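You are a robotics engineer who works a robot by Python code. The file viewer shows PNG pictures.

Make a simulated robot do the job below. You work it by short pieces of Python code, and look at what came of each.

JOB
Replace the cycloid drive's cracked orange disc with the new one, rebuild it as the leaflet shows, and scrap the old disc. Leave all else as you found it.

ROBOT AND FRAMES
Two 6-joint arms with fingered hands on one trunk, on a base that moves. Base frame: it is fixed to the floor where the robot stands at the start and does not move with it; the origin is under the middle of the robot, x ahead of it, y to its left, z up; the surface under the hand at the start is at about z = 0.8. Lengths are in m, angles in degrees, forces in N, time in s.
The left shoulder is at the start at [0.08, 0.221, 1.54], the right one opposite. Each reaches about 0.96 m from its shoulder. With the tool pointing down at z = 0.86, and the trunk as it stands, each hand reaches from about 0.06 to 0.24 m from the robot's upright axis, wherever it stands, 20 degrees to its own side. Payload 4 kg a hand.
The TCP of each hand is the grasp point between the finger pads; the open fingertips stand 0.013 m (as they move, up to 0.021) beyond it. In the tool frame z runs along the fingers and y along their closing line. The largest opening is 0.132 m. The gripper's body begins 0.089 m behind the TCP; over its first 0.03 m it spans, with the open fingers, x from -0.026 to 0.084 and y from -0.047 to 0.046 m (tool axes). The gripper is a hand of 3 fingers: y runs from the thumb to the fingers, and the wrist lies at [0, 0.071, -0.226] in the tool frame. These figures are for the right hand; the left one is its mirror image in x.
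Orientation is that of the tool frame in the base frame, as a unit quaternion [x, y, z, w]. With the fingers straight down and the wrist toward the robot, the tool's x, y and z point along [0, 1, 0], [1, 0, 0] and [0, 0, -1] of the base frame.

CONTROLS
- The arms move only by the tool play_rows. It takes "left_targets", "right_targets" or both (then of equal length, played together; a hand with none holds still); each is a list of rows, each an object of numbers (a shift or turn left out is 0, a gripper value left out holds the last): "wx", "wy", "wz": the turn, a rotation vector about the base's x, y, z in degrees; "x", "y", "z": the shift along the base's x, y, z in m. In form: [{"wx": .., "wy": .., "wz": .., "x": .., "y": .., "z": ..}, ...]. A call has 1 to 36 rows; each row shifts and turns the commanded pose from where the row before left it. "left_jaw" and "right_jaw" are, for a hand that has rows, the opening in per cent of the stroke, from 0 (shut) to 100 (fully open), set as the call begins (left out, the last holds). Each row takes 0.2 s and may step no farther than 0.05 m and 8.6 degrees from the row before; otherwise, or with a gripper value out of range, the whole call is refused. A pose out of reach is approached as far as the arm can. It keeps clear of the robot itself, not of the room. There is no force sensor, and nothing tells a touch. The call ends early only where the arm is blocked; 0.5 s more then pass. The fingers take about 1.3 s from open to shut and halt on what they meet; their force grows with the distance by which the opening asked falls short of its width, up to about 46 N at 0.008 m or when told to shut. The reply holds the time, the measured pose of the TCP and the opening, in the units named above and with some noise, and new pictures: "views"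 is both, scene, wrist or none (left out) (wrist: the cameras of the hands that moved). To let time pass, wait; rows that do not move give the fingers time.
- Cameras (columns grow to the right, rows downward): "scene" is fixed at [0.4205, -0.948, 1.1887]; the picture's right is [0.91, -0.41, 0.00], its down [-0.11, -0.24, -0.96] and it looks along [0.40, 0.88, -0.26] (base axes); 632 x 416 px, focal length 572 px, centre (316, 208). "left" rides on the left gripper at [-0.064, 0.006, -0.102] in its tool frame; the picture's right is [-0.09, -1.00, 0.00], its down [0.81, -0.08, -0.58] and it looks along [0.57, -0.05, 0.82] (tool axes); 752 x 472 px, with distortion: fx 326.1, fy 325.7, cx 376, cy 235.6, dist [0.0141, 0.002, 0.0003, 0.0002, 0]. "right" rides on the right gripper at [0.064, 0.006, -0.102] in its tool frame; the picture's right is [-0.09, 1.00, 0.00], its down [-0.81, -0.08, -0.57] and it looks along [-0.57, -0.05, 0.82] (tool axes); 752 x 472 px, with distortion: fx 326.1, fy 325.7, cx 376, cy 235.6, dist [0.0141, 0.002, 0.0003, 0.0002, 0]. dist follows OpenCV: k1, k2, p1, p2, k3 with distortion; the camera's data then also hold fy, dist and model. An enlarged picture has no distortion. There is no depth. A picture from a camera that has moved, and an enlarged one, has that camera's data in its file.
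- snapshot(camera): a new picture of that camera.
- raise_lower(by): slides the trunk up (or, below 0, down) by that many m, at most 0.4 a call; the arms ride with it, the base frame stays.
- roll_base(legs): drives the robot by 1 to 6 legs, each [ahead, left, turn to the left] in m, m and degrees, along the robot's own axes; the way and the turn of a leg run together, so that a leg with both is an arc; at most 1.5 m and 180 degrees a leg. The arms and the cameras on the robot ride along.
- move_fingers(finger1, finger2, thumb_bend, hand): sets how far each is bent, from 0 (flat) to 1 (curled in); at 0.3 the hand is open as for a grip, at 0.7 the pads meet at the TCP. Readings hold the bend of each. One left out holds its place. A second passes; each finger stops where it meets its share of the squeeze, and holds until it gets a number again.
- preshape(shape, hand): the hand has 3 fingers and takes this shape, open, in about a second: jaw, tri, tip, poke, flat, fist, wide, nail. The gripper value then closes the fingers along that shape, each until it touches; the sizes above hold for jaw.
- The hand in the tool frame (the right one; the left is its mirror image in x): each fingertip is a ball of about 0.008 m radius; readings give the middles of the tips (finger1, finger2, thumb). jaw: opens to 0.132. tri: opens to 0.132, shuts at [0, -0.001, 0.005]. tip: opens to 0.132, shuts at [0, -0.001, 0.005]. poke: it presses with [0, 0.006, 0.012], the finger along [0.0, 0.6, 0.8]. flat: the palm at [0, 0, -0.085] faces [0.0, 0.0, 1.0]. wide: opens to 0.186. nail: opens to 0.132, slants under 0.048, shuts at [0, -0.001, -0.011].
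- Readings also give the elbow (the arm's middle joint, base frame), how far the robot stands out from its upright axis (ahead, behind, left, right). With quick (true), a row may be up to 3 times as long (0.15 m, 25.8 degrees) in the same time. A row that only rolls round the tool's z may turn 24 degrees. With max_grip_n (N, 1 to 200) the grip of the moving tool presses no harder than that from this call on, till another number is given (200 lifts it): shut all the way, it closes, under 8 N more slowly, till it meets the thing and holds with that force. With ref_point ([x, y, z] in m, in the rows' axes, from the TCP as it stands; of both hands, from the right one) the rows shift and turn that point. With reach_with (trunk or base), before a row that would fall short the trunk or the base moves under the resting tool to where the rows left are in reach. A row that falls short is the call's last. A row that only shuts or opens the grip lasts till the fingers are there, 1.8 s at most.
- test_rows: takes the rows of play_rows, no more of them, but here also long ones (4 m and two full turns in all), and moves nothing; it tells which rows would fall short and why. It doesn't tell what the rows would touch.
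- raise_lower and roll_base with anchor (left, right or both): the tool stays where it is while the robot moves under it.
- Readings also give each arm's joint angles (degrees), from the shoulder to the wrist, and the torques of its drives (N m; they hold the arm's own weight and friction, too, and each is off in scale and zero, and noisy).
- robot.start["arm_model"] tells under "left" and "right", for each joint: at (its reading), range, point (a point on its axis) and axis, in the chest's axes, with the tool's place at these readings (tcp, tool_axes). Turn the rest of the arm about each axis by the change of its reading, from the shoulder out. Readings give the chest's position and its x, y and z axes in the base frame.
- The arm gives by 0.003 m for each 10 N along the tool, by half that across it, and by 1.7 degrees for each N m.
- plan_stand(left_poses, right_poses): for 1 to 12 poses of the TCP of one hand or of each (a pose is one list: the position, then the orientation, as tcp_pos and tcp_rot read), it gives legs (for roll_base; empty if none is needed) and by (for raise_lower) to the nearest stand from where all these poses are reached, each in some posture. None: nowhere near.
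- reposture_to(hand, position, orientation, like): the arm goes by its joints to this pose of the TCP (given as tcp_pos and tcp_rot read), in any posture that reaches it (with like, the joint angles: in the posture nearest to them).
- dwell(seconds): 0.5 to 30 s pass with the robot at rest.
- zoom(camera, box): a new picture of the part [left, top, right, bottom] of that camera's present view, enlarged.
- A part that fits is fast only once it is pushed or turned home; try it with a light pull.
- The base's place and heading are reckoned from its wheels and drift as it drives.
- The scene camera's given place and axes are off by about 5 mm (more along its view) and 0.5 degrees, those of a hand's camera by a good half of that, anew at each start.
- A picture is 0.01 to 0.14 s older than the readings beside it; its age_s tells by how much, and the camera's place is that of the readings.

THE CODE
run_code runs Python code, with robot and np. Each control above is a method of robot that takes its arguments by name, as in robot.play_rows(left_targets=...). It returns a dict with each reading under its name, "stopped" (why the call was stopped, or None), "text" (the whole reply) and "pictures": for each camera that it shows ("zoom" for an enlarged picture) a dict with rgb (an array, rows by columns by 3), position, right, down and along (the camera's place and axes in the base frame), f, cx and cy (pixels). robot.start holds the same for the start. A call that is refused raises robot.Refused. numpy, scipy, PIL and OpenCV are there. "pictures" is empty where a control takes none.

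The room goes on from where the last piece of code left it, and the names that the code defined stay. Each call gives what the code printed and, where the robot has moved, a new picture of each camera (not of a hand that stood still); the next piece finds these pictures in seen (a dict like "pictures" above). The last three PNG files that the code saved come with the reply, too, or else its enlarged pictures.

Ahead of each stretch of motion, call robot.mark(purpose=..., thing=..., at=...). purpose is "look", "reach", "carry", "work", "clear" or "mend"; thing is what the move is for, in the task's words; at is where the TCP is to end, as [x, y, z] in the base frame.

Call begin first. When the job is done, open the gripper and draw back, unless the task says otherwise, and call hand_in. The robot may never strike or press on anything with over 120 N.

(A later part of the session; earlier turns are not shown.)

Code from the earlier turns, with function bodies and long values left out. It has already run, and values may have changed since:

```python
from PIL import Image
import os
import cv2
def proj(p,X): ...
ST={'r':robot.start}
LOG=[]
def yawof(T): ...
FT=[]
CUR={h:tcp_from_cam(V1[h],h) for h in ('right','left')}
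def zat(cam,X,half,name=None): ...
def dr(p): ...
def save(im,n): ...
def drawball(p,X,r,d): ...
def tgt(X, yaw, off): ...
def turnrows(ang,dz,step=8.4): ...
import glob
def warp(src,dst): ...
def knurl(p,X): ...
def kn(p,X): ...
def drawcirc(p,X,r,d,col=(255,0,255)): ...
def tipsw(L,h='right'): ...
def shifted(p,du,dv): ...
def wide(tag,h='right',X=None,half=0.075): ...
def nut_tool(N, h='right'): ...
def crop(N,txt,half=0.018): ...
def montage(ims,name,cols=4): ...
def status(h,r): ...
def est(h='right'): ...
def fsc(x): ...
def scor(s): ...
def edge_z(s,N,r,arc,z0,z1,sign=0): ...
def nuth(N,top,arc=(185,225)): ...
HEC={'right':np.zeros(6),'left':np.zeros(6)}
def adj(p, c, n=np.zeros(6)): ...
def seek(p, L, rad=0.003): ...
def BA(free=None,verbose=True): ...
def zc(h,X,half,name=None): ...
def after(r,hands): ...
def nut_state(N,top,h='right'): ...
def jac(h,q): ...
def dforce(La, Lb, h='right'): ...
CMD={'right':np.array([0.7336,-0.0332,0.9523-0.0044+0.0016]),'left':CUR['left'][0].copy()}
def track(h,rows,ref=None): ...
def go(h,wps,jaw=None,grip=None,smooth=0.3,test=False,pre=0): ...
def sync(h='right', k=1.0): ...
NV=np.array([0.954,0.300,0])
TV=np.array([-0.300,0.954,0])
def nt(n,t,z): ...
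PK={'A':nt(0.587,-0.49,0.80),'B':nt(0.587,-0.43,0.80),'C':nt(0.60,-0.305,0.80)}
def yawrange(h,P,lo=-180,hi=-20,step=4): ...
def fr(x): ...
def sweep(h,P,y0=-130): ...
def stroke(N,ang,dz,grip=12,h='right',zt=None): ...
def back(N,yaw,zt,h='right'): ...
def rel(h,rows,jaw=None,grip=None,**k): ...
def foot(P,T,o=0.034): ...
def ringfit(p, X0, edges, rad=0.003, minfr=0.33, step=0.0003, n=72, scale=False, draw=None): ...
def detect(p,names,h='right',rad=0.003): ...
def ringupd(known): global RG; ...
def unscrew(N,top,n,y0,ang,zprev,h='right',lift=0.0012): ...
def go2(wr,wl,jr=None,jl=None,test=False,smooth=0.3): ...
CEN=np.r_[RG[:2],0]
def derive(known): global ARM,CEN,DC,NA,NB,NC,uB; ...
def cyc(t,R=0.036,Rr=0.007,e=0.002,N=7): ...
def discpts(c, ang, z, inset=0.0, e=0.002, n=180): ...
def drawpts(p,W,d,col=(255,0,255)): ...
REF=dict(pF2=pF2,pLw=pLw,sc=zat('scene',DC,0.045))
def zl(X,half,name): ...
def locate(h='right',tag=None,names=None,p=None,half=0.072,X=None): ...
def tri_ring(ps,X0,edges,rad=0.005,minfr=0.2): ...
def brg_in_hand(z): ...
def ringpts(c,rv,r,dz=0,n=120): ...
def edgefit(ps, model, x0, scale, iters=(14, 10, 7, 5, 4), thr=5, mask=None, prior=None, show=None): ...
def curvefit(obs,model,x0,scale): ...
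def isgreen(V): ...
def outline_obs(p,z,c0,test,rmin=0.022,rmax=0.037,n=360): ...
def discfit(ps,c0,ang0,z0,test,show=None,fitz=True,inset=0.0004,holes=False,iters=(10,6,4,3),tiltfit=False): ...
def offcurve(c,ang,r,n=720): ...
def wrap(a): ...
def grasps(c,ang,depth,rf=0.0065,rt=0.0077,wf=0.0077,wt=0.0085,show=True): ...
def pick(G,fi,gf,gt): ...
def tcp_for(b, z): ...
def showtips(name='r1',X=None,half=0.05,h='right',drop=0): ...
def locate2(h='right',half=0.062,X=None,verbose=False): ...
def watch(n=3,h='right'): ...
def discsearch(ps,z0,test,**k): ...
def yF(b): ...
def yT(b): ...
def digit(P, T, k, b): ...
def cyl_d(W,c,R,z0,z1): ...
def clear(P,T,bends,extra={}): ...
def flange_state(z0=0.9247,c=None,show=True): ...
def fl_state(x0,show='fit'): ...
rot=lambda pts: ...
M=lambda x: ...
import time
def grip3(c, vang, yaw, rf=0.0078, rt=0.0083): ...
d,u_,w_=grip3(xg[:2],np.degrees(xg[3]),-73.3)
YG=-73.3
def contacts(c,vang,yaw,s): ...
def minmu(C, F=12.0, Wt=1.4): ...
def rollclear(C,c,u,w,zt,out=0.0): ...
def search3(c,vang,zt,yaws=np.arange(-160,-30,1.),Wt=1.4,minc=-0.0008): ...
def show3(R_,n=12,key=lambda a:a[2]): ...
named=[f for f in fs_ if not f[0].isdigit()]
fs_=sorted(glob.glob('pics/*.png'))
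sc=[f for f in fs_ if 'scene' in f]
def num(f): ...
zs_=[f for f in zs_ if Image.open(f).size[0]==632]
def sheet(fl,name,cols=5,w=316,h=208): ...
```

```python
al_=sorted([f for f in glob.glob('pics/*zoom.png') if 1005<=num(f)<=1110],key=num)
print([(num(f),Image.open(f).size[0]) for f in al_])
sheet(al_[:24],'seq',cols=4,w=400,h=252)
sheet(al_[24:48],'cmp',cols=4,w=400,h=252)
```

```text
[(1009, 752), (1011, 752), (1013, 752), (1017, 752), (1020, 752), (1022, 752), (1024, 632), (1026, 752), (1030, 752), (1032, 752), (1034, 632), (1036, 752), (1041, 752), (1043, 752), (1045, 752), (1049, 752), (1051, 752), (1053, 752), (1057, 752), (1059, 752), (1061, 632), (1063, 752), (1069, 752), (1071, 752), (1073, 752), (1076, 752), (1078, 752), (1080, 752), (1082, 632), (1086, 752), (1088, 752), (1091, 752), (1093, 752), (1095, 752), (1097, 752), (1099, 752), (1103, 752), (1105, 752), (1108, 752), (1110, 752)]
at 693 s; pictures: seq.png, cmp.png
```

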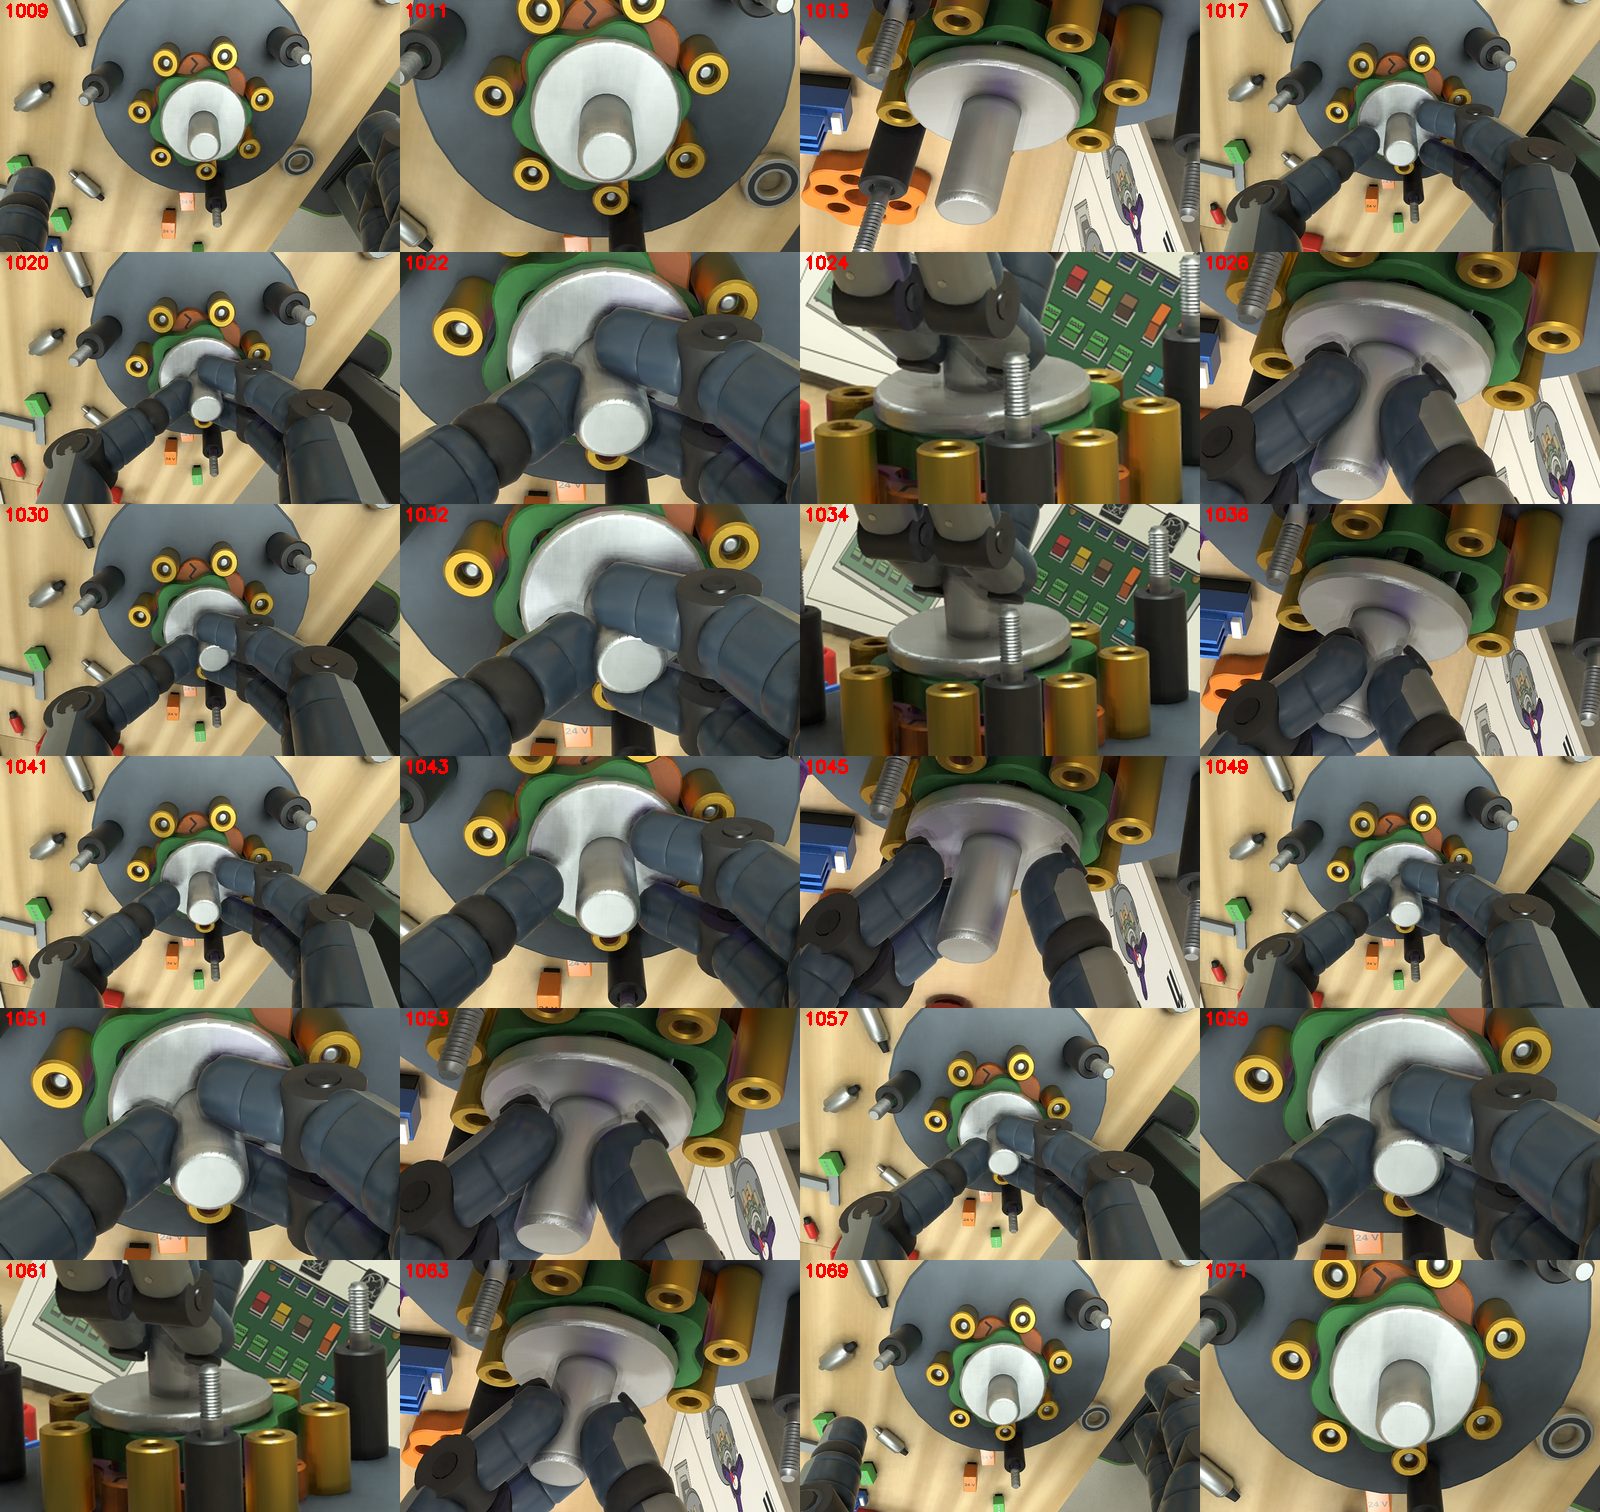

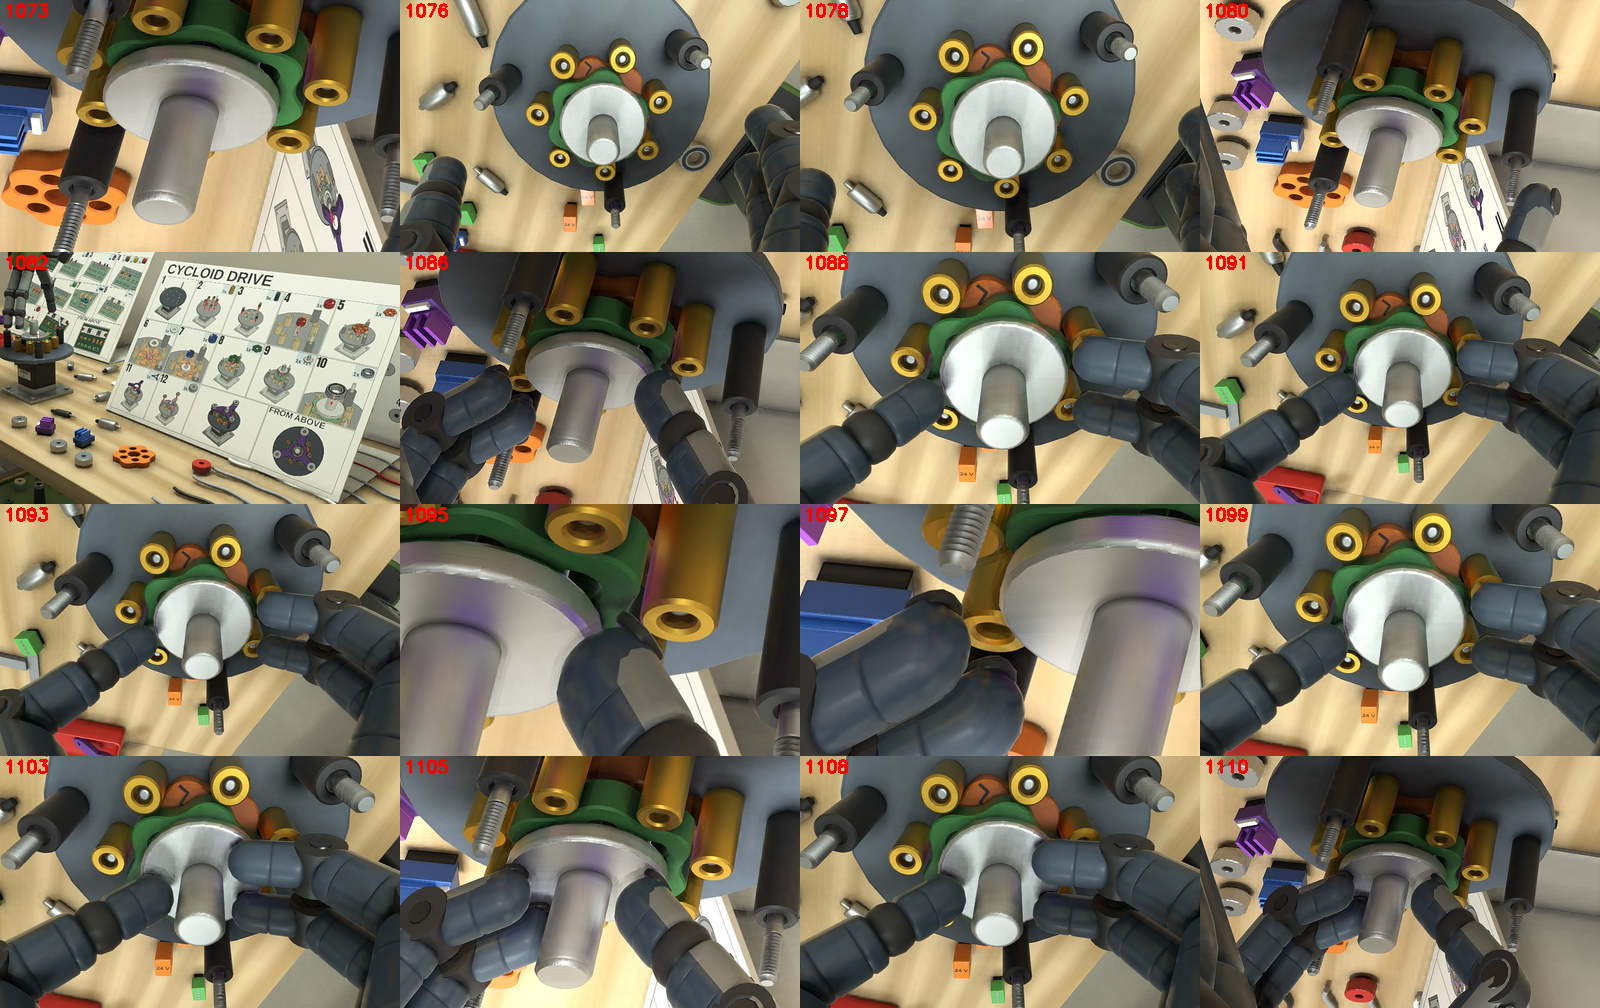

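```python
import json
im=Image.open('pics/1051_zoom.png');print(im.info)
```

```text
{}
at 693 s; pictures: none, as the robot has not moved
```

```python
Pt=CEN[:2]-0.0036*u_
robot.mark(purpose='mend',thing='output flange',at=[Pt[0],Pt[1],0.939])
r=go('right',[(np.r_[CMD['right'][:2],0.934],None,0.04),(np.r_[Pt-np.array([0.0010,0.0002]),0.9395],YG,0.02)])
r=rel('right',[{}]*2,jaw=0.017,grip=8)
pR=locate2('right');print(ST['loc'],CUR['right'][0],CMD['right'],yawof(CUR['right'][1]),CUR['right'][1][:,2])
print(r['right_fingertips'],r['right_joint torques'])
W,a=showtips('r1',half=0.035)
zl([0.7458,0.0187,0.93],0.04,'l1');zat('scene',[0.7458,0.0187,0.925],0.035,'s1');
```

```text
t=694.1 [0.745  0.0216 0.9386] [0.7447, 0.0223, 0.9394] yaw -73.2 open 0.0607 bend [0.52, 0.51, 0.52]
  t=695.9 [0.7446 0.0214 0.9387] [0.7444, 0.022, 0.9395] yaw -73.2 open 0.0184 bend [0.65, 0.65, 0.65]
('r0 r1 r2 p0 p1 p2', [1.5, 1.5, 3.3]) [0.7449 0.022  0.9391] [0.7438 0.022  0.9395] -73.18318017269497 [-0.0061 -0.0025 -1.    ]
[[0.012, 0.0158, 0.0053], [-0.0121, 0.0159, 0.0049], [0.0001, -0.0163, 0.0045]] [0.37, 18.96, -0.39, 5.39, 0.25, -0.24, -0.01]
at 696 s; pictures: scene, right, r1.png, l1.png, s1.png
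```

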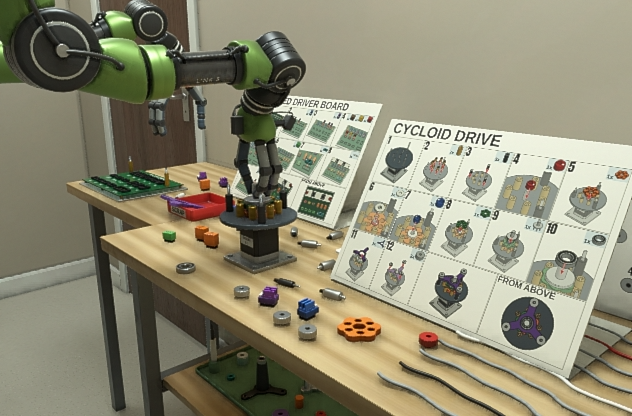

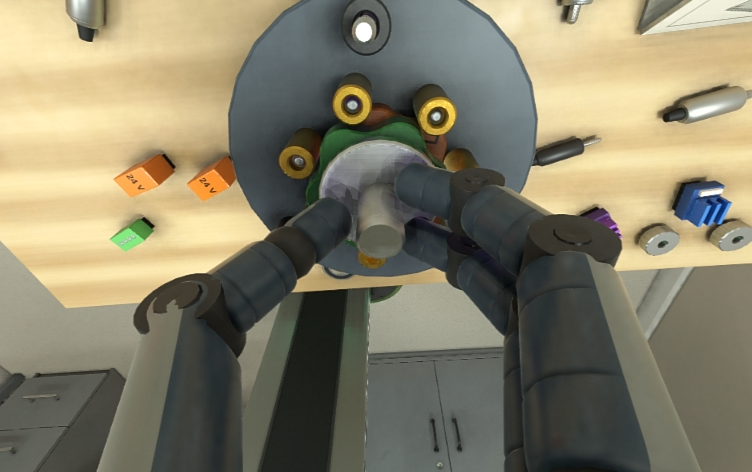

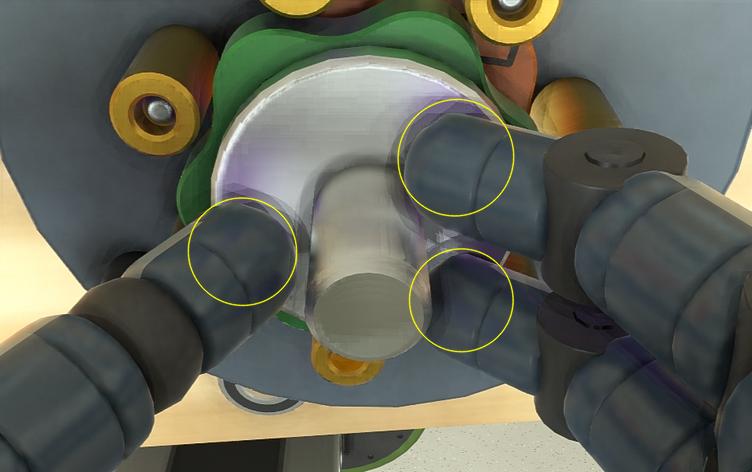

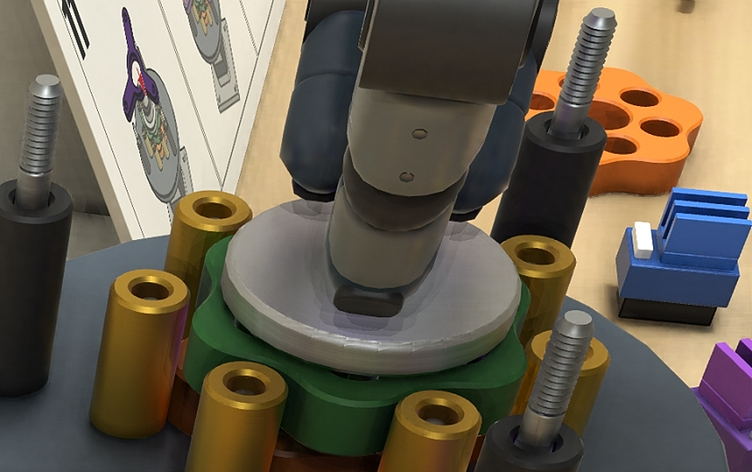

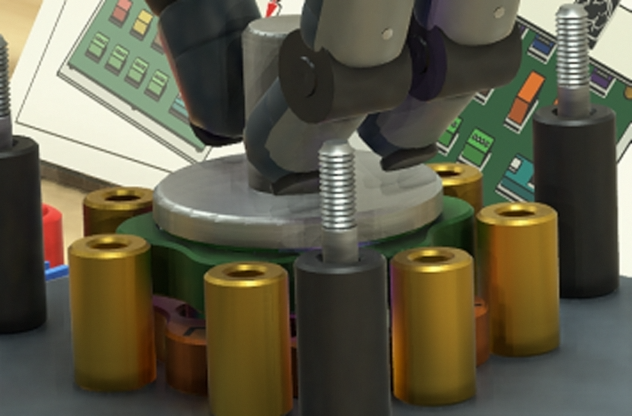

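```python
print(REF.keys() if isinstance(REF,dict) else type(REF))
def omap(p,n0=0.53,n1=0.95,t0=-0.62,t1=0.18,z=0.801,s=2000):
    nn,tt=np.meshgrid(np.arange(n1,n0,-1/s),np.arange(t1,t0,-1/s),indexing='ij')
    X=nn[...,None]*np.r_[NV[:2],0]+tt[...,None]*np.r_[TV[:2],0]+[0,0,z]
    uv=proj(p,X.reshape(-1,3)).reshape(X.shape[:2]+(2,)).astype(np.float32)
    im=cv2.remap(p['rgb'],uv[...,0],uv[...,1],cv2.INTER_LINEAR)
    for n_ in np.arange(0.55,n1,0.05):
        y=int((n1-n_)*s);cv2.line(im,(0,y),(im.shape[1],y),(255,255,255),1);cv2.putText(im,'%.2f'%n_,(2,y-2),0,0.45,(255,0,0),1)
    for t_ in np.arange(-0.6,t1,0.05):
        x=int((t1-t_)*s);cv2.line(im,(x,0),(x,im.shape[0]),(255,255,255),1);cv2.putText(im,'%.2f'%t_,(x+2,12),0,0.45,(255,0,0),1)
    return im
for k in ['pF','pF2','pLw','V1r','V1l','V2','V2w','pR','wl','wr','pl']:
    v=globals().get(k)
    if isinstance(v,dict) and 'position' in v: print(k,v['position'],v['f'],v['rgb'].shape)
for k,v in REF.items():
    if isinstance(v,dict) and 'position' in v: print('REF',k,v['position'],v['f'])
pr_=robot.snapshot(camera='right')['pictures']['right'];pl_=robot.snapshot(camera='left')['pictures']['left']
save(omap(adj(pr_,HEC['right'])),'or');save(omap(adj(pl_,HEC['left'])),'ol')
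```

```text
dict_keys(['pF2', 'pLw', 'sc'])
pF [ 0.7838 -0.0315  1.0798] 534.0 (472, 752, 3)
pF2 [ 0.7804 -0.0323  1.1002] 940.2 (472, 752, 3)
pLw [0.6461 0.3987 1.1215] 1779.7 (472, 752, 3)
V1r [ 0.7676 -0.0413  1.1525] 688.1 (472, 752, 3)
V1l [0.5507 0.385  1.1028] 1222.2 (472, 752, 3)
V2 [ 0.7607 -0.0979  1.0972] 1872.9 (472, 752, 3)
V2w [ 0.7607 -0.0979  1.0972] 618.6 (472, 752, 3)
pR [0.8092 0.0335 1.0403] 500.5 (472, 752, 3)
pl [0.6456 0.3987 1.1221] 2241.2 (472, 752, 3)
REF pF2 [ 0.7804 -0.0323  1.1002] 940.2
REF pLw [0.6463 0.3992 1.1215] 1486.9
REF sc [ 0.4205 -0.948   1.1887] 4815.6
at 696 s; pictures: or.png, ol.png
```

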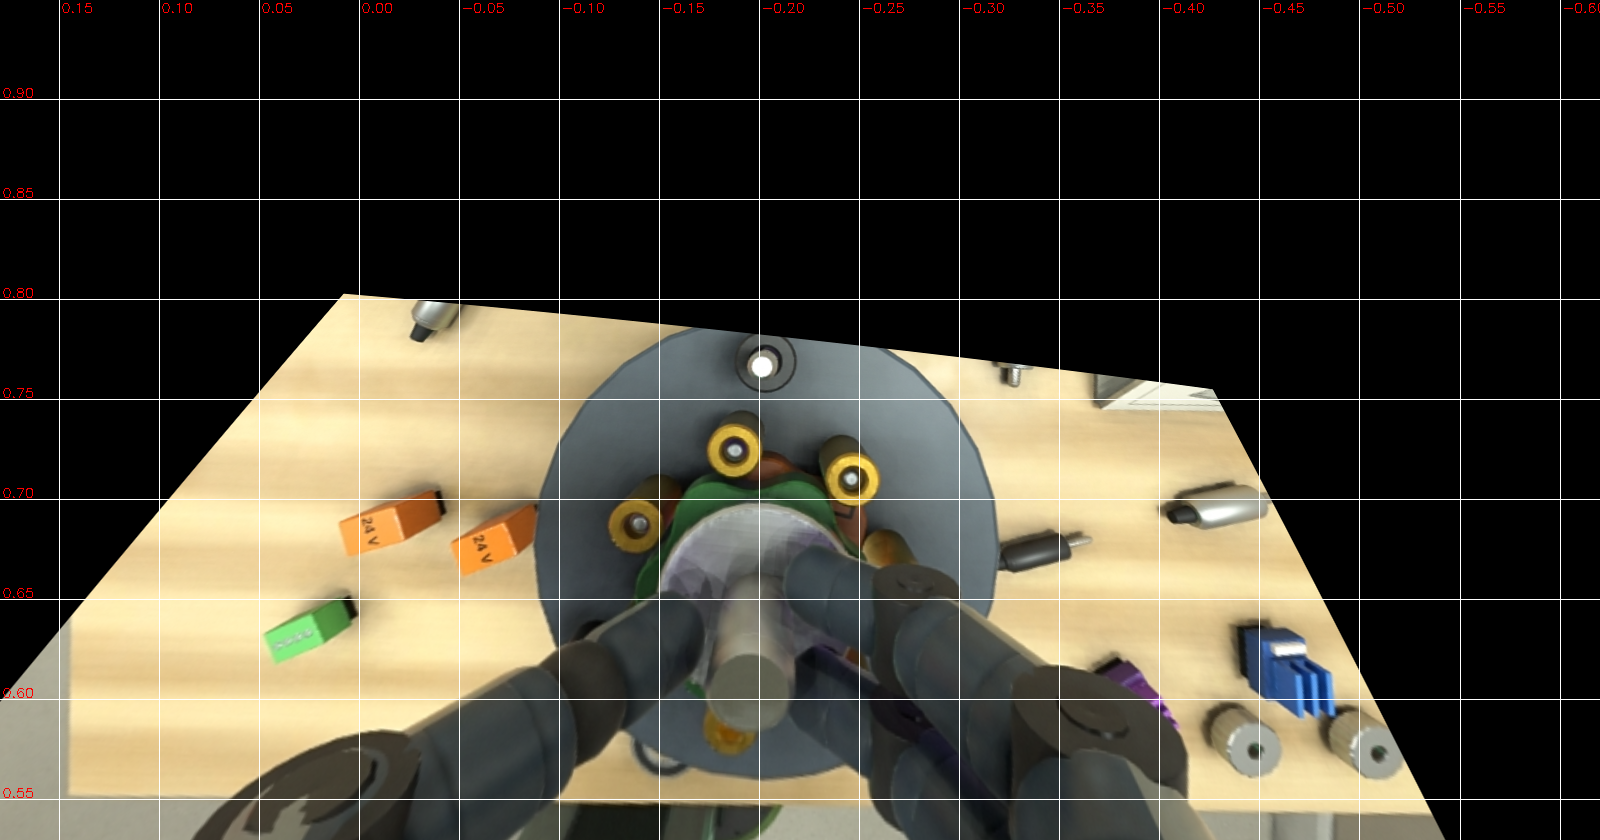

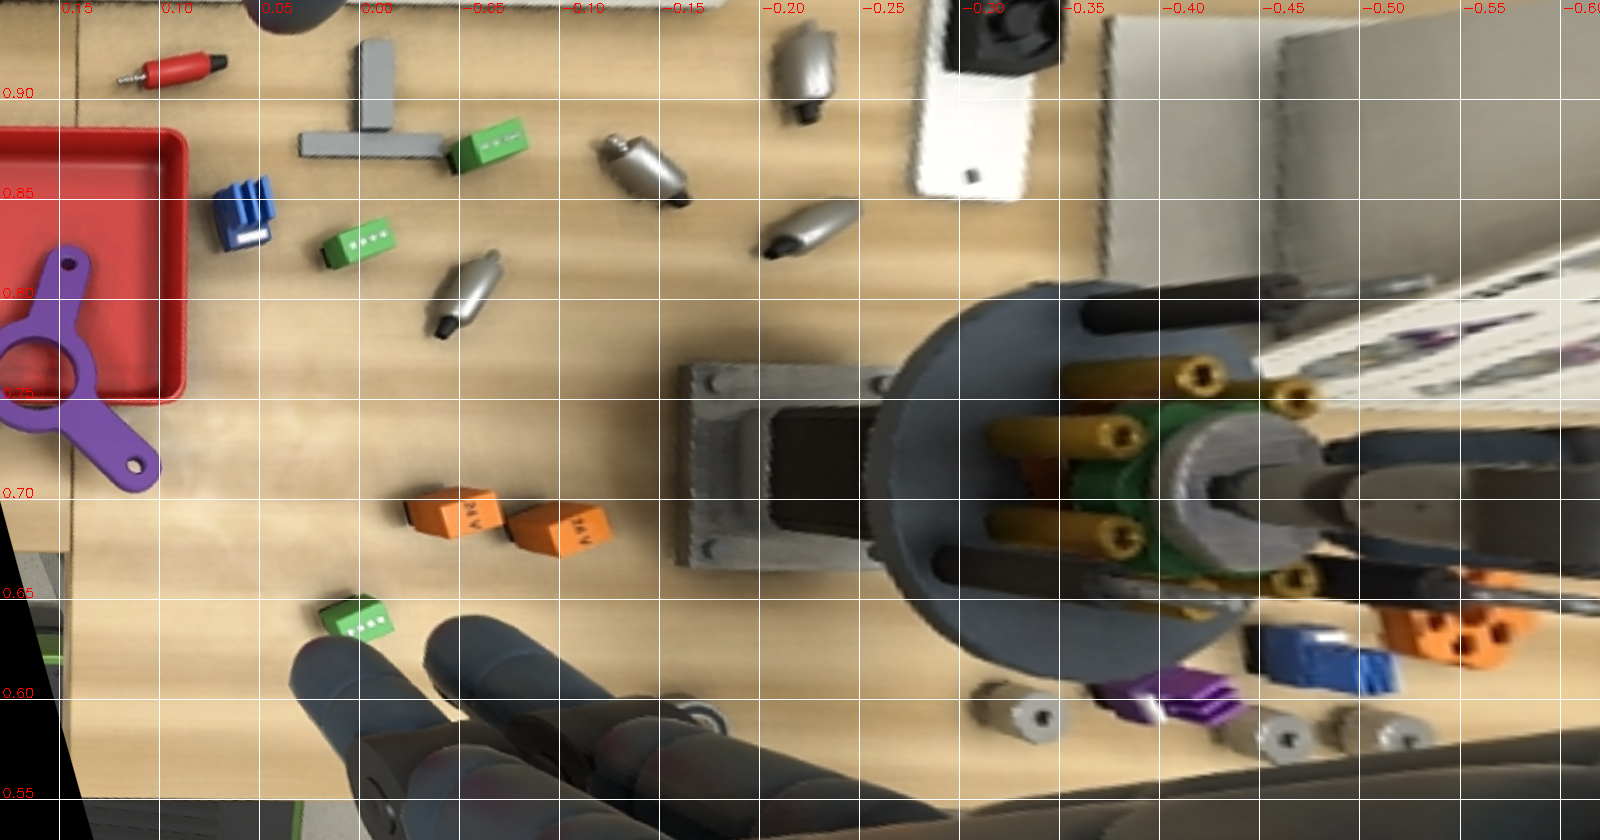

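```python
def fl2(x0,show='fit',cams=('right','left')):
    ps=[zc(c,np.array(x0[:3])+[0,0,0.004],0.038) for c in cams]
    M=lambda x:[ringpts(x[:3],x[3:],0.0247,dz=-0.0007,n=160),ringpts(x[:3],x[3:],0.0247,dz=-0.0043,n=160),ringpts(x[:3],x[3:],0.0073,dz=0.0278,n=60)]
    def mask(ip,ic,C,V,j):
        cam=ps[ip]['position'];c=C.mean(0);near=((C-c)[:,:2]@(cam-c)[:2])/np.linalg.norm((C-c)[0])/np.linalg.norm((cam-c)[:2])
        return near<-0.05 if ic==0 else (near>0.05 if ic==1 else np.ones(len(C),bool))
    pr=lambda x:np.r_[(x[2]-x0[2])/0.0005,(x[3:]-x0[3:])/0.01]
    x,n,N=edgefit(ps,M,x0,[.001]*3+[.03]*2,thr=3,iters=(10,7,5,4,3),mask=mask,prior=pr,show=show)
    P0,T0=CUR['right'];print('flange',x,n,N,'in tool',T0.T@(x[:3]-P0))
    return x
pL=locate2('left')
xf=fl2(np.array([0.7458,0.0187,0.9247,0,0]))
PK['fl']=nt(0.615,-0.075,0.801);print(PK['fl'])
Pe=PK['fl']+np.r_[-0.0036*u_,0.043]
go('right',[(CMD['right']+[0,0,0.06],None,0.12),(np.r_[Pe[:2],0.99],None,0.25),(Pe,None,0.2)],test=True)
```

```text
flange [ 0.7447  0.0194  0.9242 -0.0247 -0.0183] 123 207 in tool [-0.0008  0.0024  0.0149]
[0.6092 0.113  0.801 ]
11 every row is in reach
at 696 s; pictures: scene, fit.png
```

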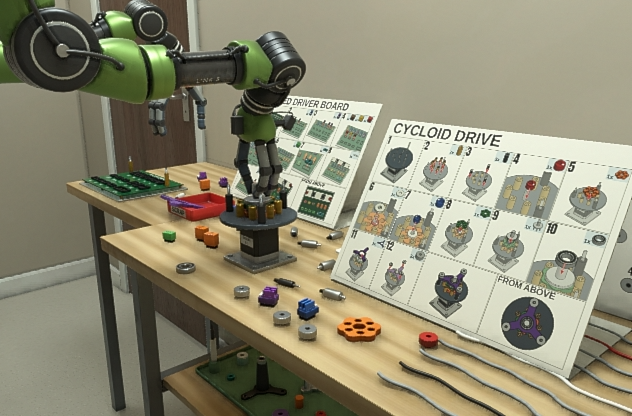

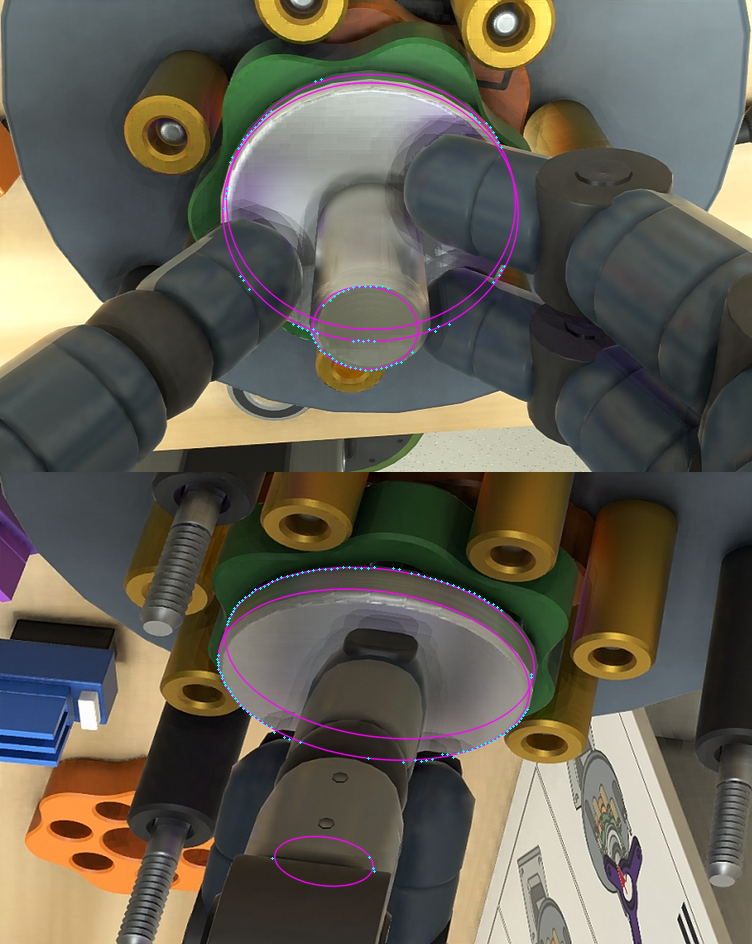

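```python
robot.mark(purpose='reach',thing='output flange',at=[0.7449,0.022,0.9385])
r=rel('right',[{'z':-0.0007},{}],jaw=0.0,grip=5)
print(r['right_fingertips'],r['right_joint torques'])
a=zat('right',[0.7458,0.0187,0.93],0.035,'r1');zl([0.7458,0.0187,0.93],0.04,'l1');zat('scene',[0.7458,0.0187,0.925],0.035,'s1');
```

```text
t=697.1 [0.7444 0.0224 0.9395] [0.7456, 0.0236, 0.94] yaw -72.9 open 0.0 bend [0.69, 0.71, 0.7]
[[0.0125, 0.0101, 0.0059], [-0.012, 0.0043, 0.0051], [0.0001, -0.0086, 0.0035]] [2.41, 17.61, -0.55, 4.7, -0.41, -0.02, 0.31]
at 699 s; pictures: scene, right, r1.png, l1.png, s1.png
```

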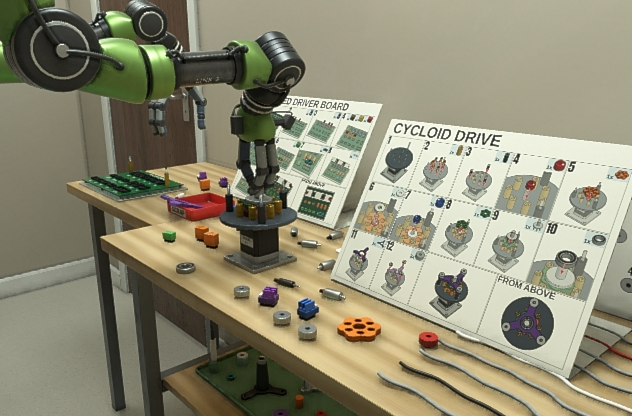

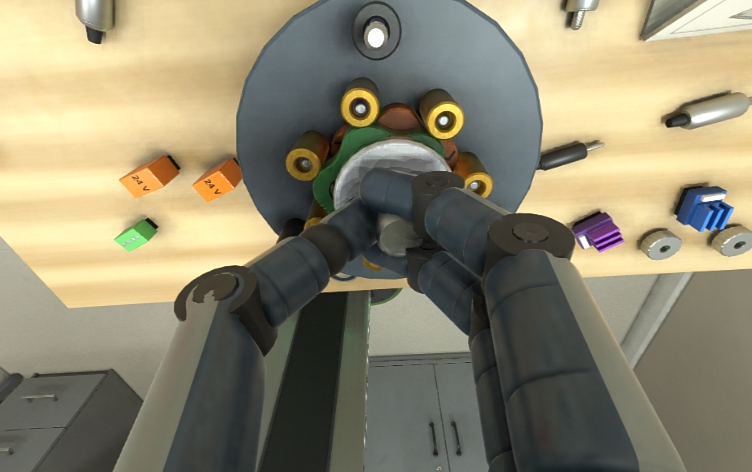

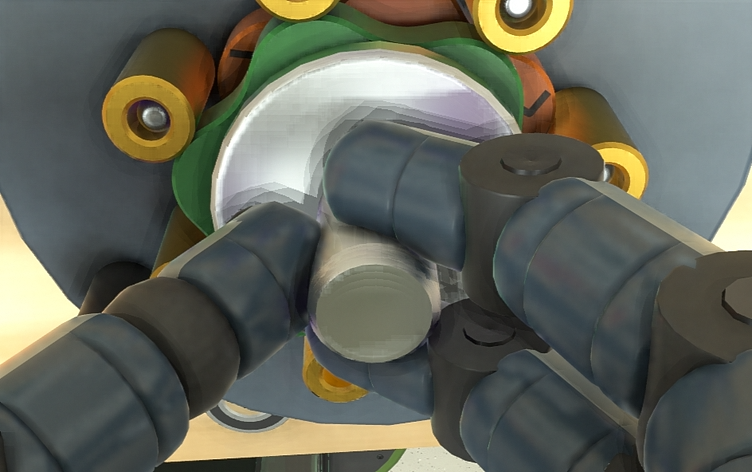

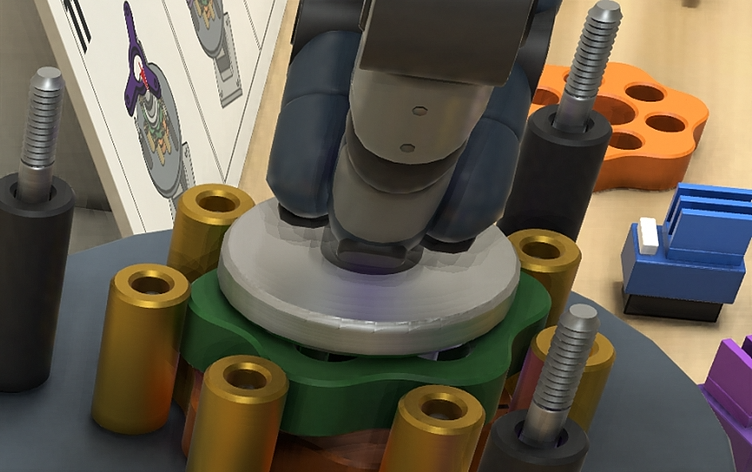

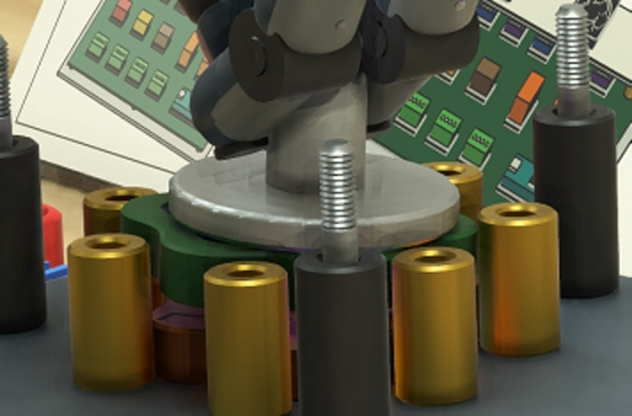

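```python
r=watch(1)
pR=locate2('right');print(ST['loc'],CUR['right'][0],CMD['right'])
xf=fl2(np.array([0.7465,0.016,0.9247,0,0]))
a=zc('right',[0.7458,0.0187,0.917],0.04);b=zc('left',[0.7458,0.0187,0.917],0.04)
xg=discsearch([a,b],0.9174,isgreen)
xg,n_,N_=discfit([a,b],xg[:2],np.degrees(xg[3]),0.9174,isgreen,show='g')
print(xg,np.degrees(xg[3]),n_,N_, 'ecc',np.degrees(np.arctan2(*(xg[:2]-CEN[:2])[::-1])),np.linalg.norm(xg[:2]-CEN[:2]))
zat('scene',[0.7458,0.0187,0.935],0.03,'s1');
```

```text
699.5 [0.746, 0.0241, 0.94] [0.73, 0.74, 0.7] [[0.0124, 0.0024, 0.0036], [-0.0122, 0.0, 0.0024], [-0.0001, -0.0039, 0.0037]] [2.72, 17.16, -0.83, 4.63, -0.59, -0.61, 0.24]
  t=699.5 [0.7454 0.0248 0.94  ] [0.746, 0.0241, 0.94] yaw -73.0 open 0.0 bend [0.73, 0.74, 0.7]
('r0 r1 r2 r6 p0 p1 p2 p6', [1.0, 1.2, 1.4]) [0.7452 0.0241 0.9393] [0.7438 0.022  0.9388]
flange [0.7455 0.0158 0.9241 0.0332 0.042 ] 136 229 in tool [-0.002   0.0082  0.0151]
[ 0.7439  0.0197  0.9193  0.1344 -0.0007] 7.7 82 176
[ 0.7441  0.02    0.9193  0.1318 -0.0006] 7.6 77 156
[ 0.7458  0.0193  0.9169  0.3676 -0.0004] 21.1 50 94
[ 0.7441  0.02    0.9193  0.1375 -0.0006] 7.87876025723328 81 159 ecc 144.39838082051688 0.00211050649775302
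at 699 s; pictures: scene, fit.png, g.png, s1.png
```

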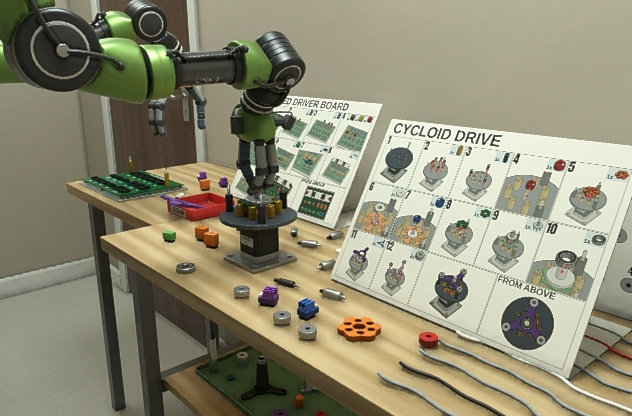

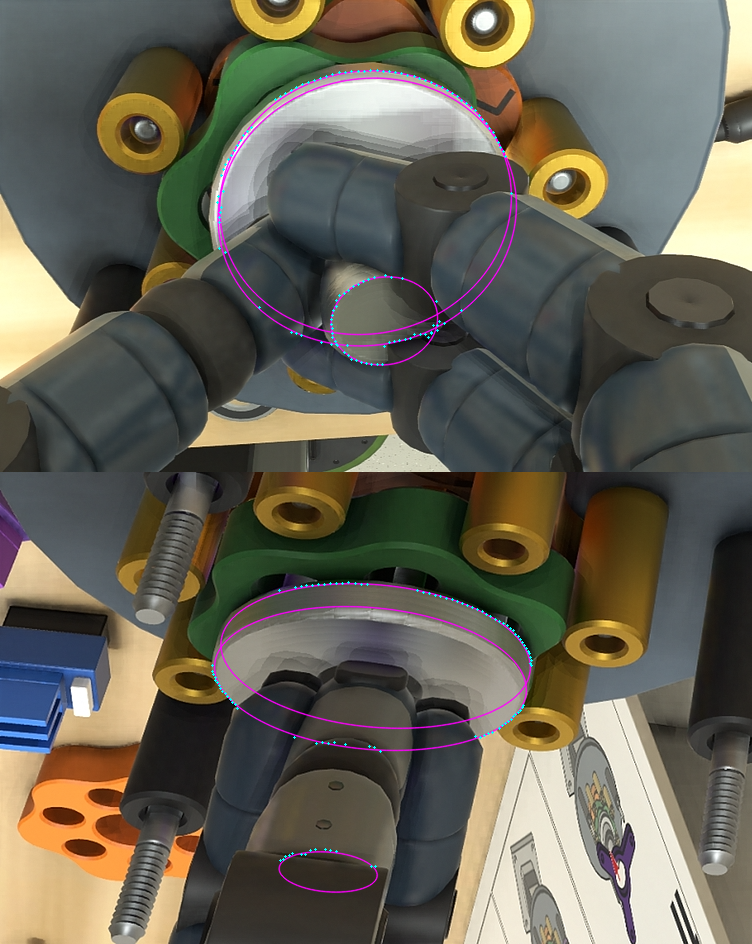

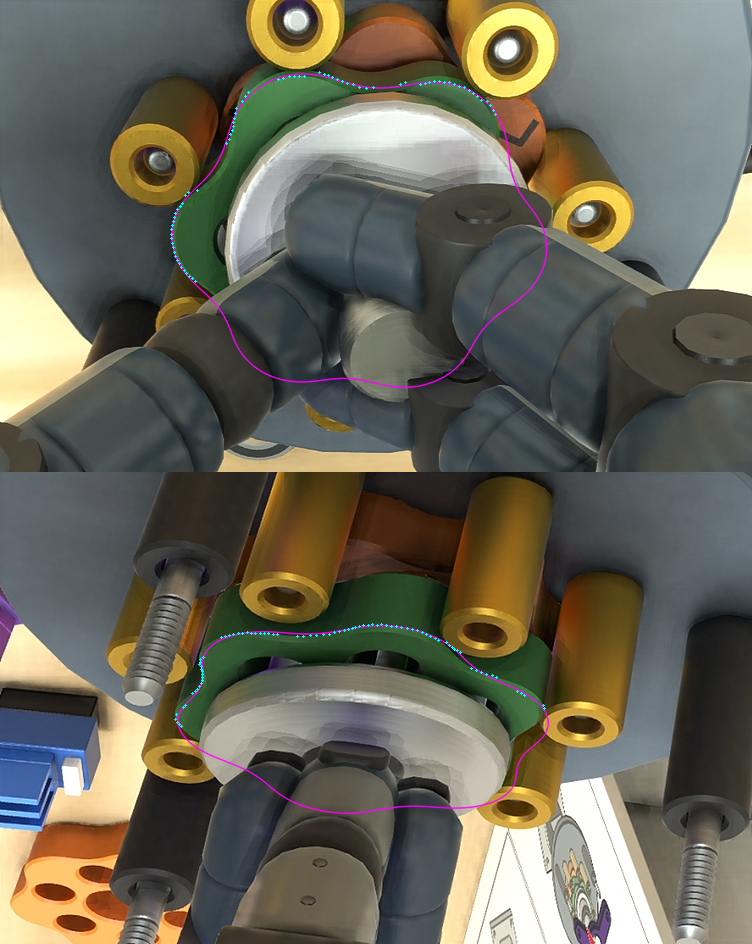

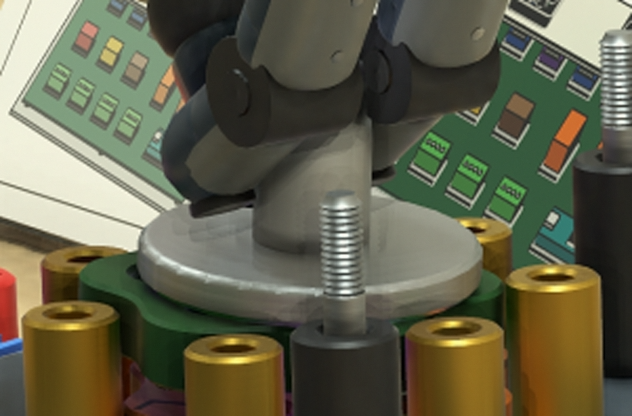

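```python
d=-0.0008*u_
r=rel('right',[{'x':d[0],'y':d[1]},{},{},{}],jaw=0.005,grip=12)
r=watch(1)
pR=locate2('right');print(ST['loc'],CUR['right'][0],CMD['right'])
xf=fl2(np.array([0.7458,0.018,0.9247,0,0]))
zat('scene',[0.7458,0.0187,0.93],0.03,'s1');
```

```text
t=701.5 [0.7451 0.0254 0.9404] [0.7457, 0.0231, 0.9395] yaw -73.0 open 0.0056 bend [0.69, 0.67, 0.69]
702.1 [0.744, 0.0215, 0.9399] [0.63, 0.68, 0.68] [[0.0124, 0.0171, 0.008], [-0.0129, 0.0109, 0.0047], [-0.001, -0.013, 0.0043]] [0.26, 18.15, -0.52, 4.8, 0.2, -0.27, 0.0]
  t=702.1 [0.7448 0.0222 0.9383] [0.744, 0.0215, 0.9399] yaw -73.2 open 0.0051 bend [0.63, 0.68, 0.68]
('r0 r1 r2 r4 p0 p1 p2', [0.8, 1.0, 1.0]) [0.7446 0.0226 0.9388] [0.7436 0.0228 0.9388]
flange [0.746  0.0202 0.926  0.0154 0.0598] 123 250 in tool [0.0007 0.0027 0.0128]
at 707 s; pictures: scene, right, fit.png, s1.png
```

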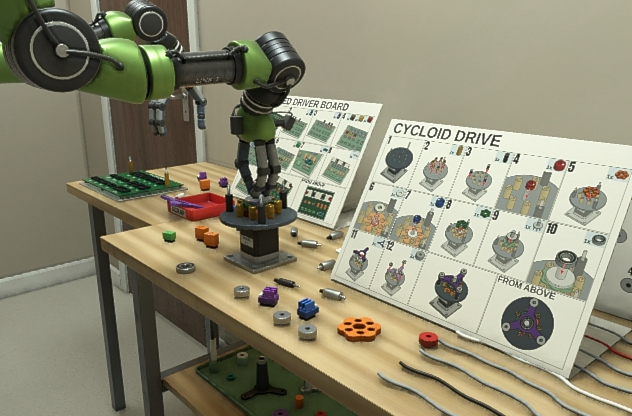

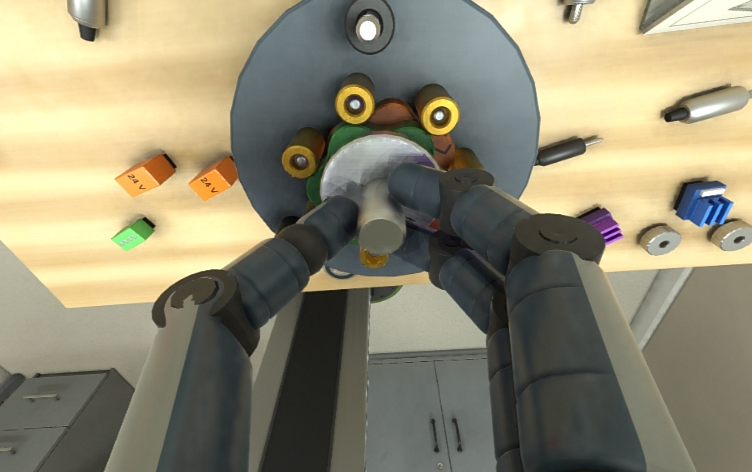

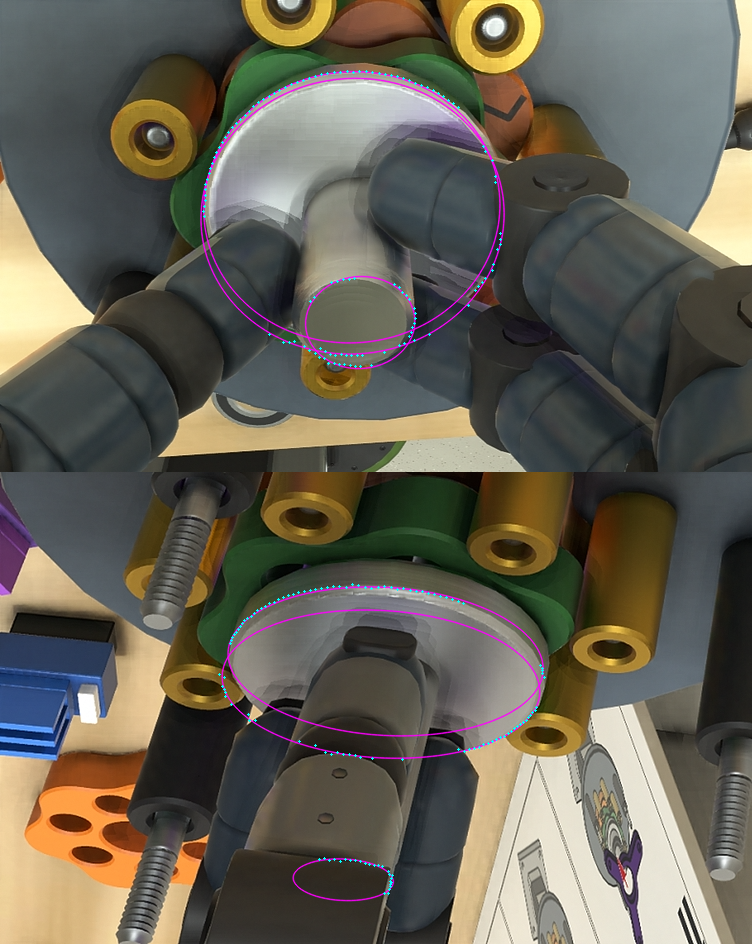

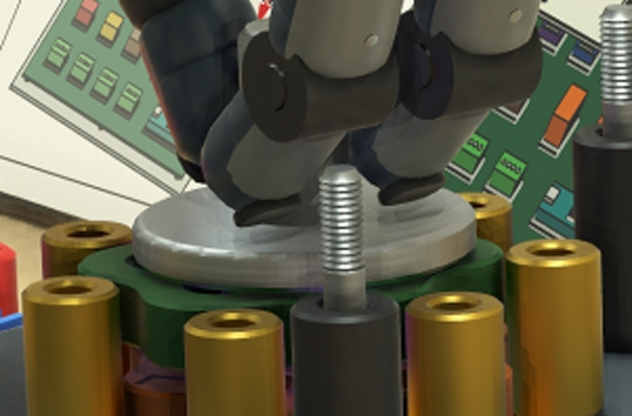

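```python
r=robot.dwell(seconds=0.5);print(r['clock'],r['right_fingertips'],r['right_opening'])
ims=[];t0=time.time()
for i in range(12):
    z_=robot.zoom(camera='right',box=[290,125,510,263]);ims.append(z_['pictures']['zoom']['rgb'])
    if i==0: print(z_.keys(),z_['text'][:300])
print(time.time()-t0)
for i in range(4):
    r=robot.dwell(seconds=0.5);print(r['clock'],r['right_fingertips'],r['right_opening'],r['right_joint torques'])
after(r,['right'])
S=np.vstack([np.hstack([cv2.resize(a,(400,251),interpolation=cv2.INTER_AREA) for a in ims[i*4:i*4+4]]) for i in range(3)]);save(S,'seq')
```

```text
710.9 [[0.0109, 0.0139, 0.0061], [-0.0118, 0.0102, 0.0057], [-0.001, -0.013, 0.0043]] 0.0054
dict_keys(['stopped', 'text', '3.42 times; it has an f, cx and cy of its own', 'pictures']) 3.42 times; it has an f, cx and cy of its own
31.43330717086792
712.8 [[0.0109, 0.0139, 0.0061], [-0.0118, 0.0102, 0.0057], [-0.001, -0.013, 0.0043]] 0.0054 [0.41, 17.35, -0.63, 5.04, 0.16, -0.34, 0.07]
713.4 [[0.0109, 0.0139, 0.0061], [-0.0118, 0.0102, 0.0057], [-0.001, -0.013, 0.0043]] 0.0054 [0.24, 17.72, -0.64, 4.76, 0.11, -0.39, 0.06]
714.0 [[0.0109, 0.0139, 0.0061], [-0.0118, 0.0102, 0.0057], [-0.001, -0.013, 0.0043]] 0.0054 [0.14, 17.45, -0.49, 4.8, 0.12, -0.32, 0.09]
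714.5 [[0.0109, 0.0139, 0.0061], [-0.0118, 0.0102, 0.0057], [-0.001, -0.013, 0.0043]] 0.0054 [0.32, 17.16, -0.37, 4.55, 0.13, -0.29, 0.06]
  t=714.5 [0.7433 0.0234 0.9392] [0.7462, 0.0221, 0.9407] yaw -73.1 open 0.0054 bend [0.66, 0.68, 0.68]
at 715 s; pictures: scene, seq.png
```

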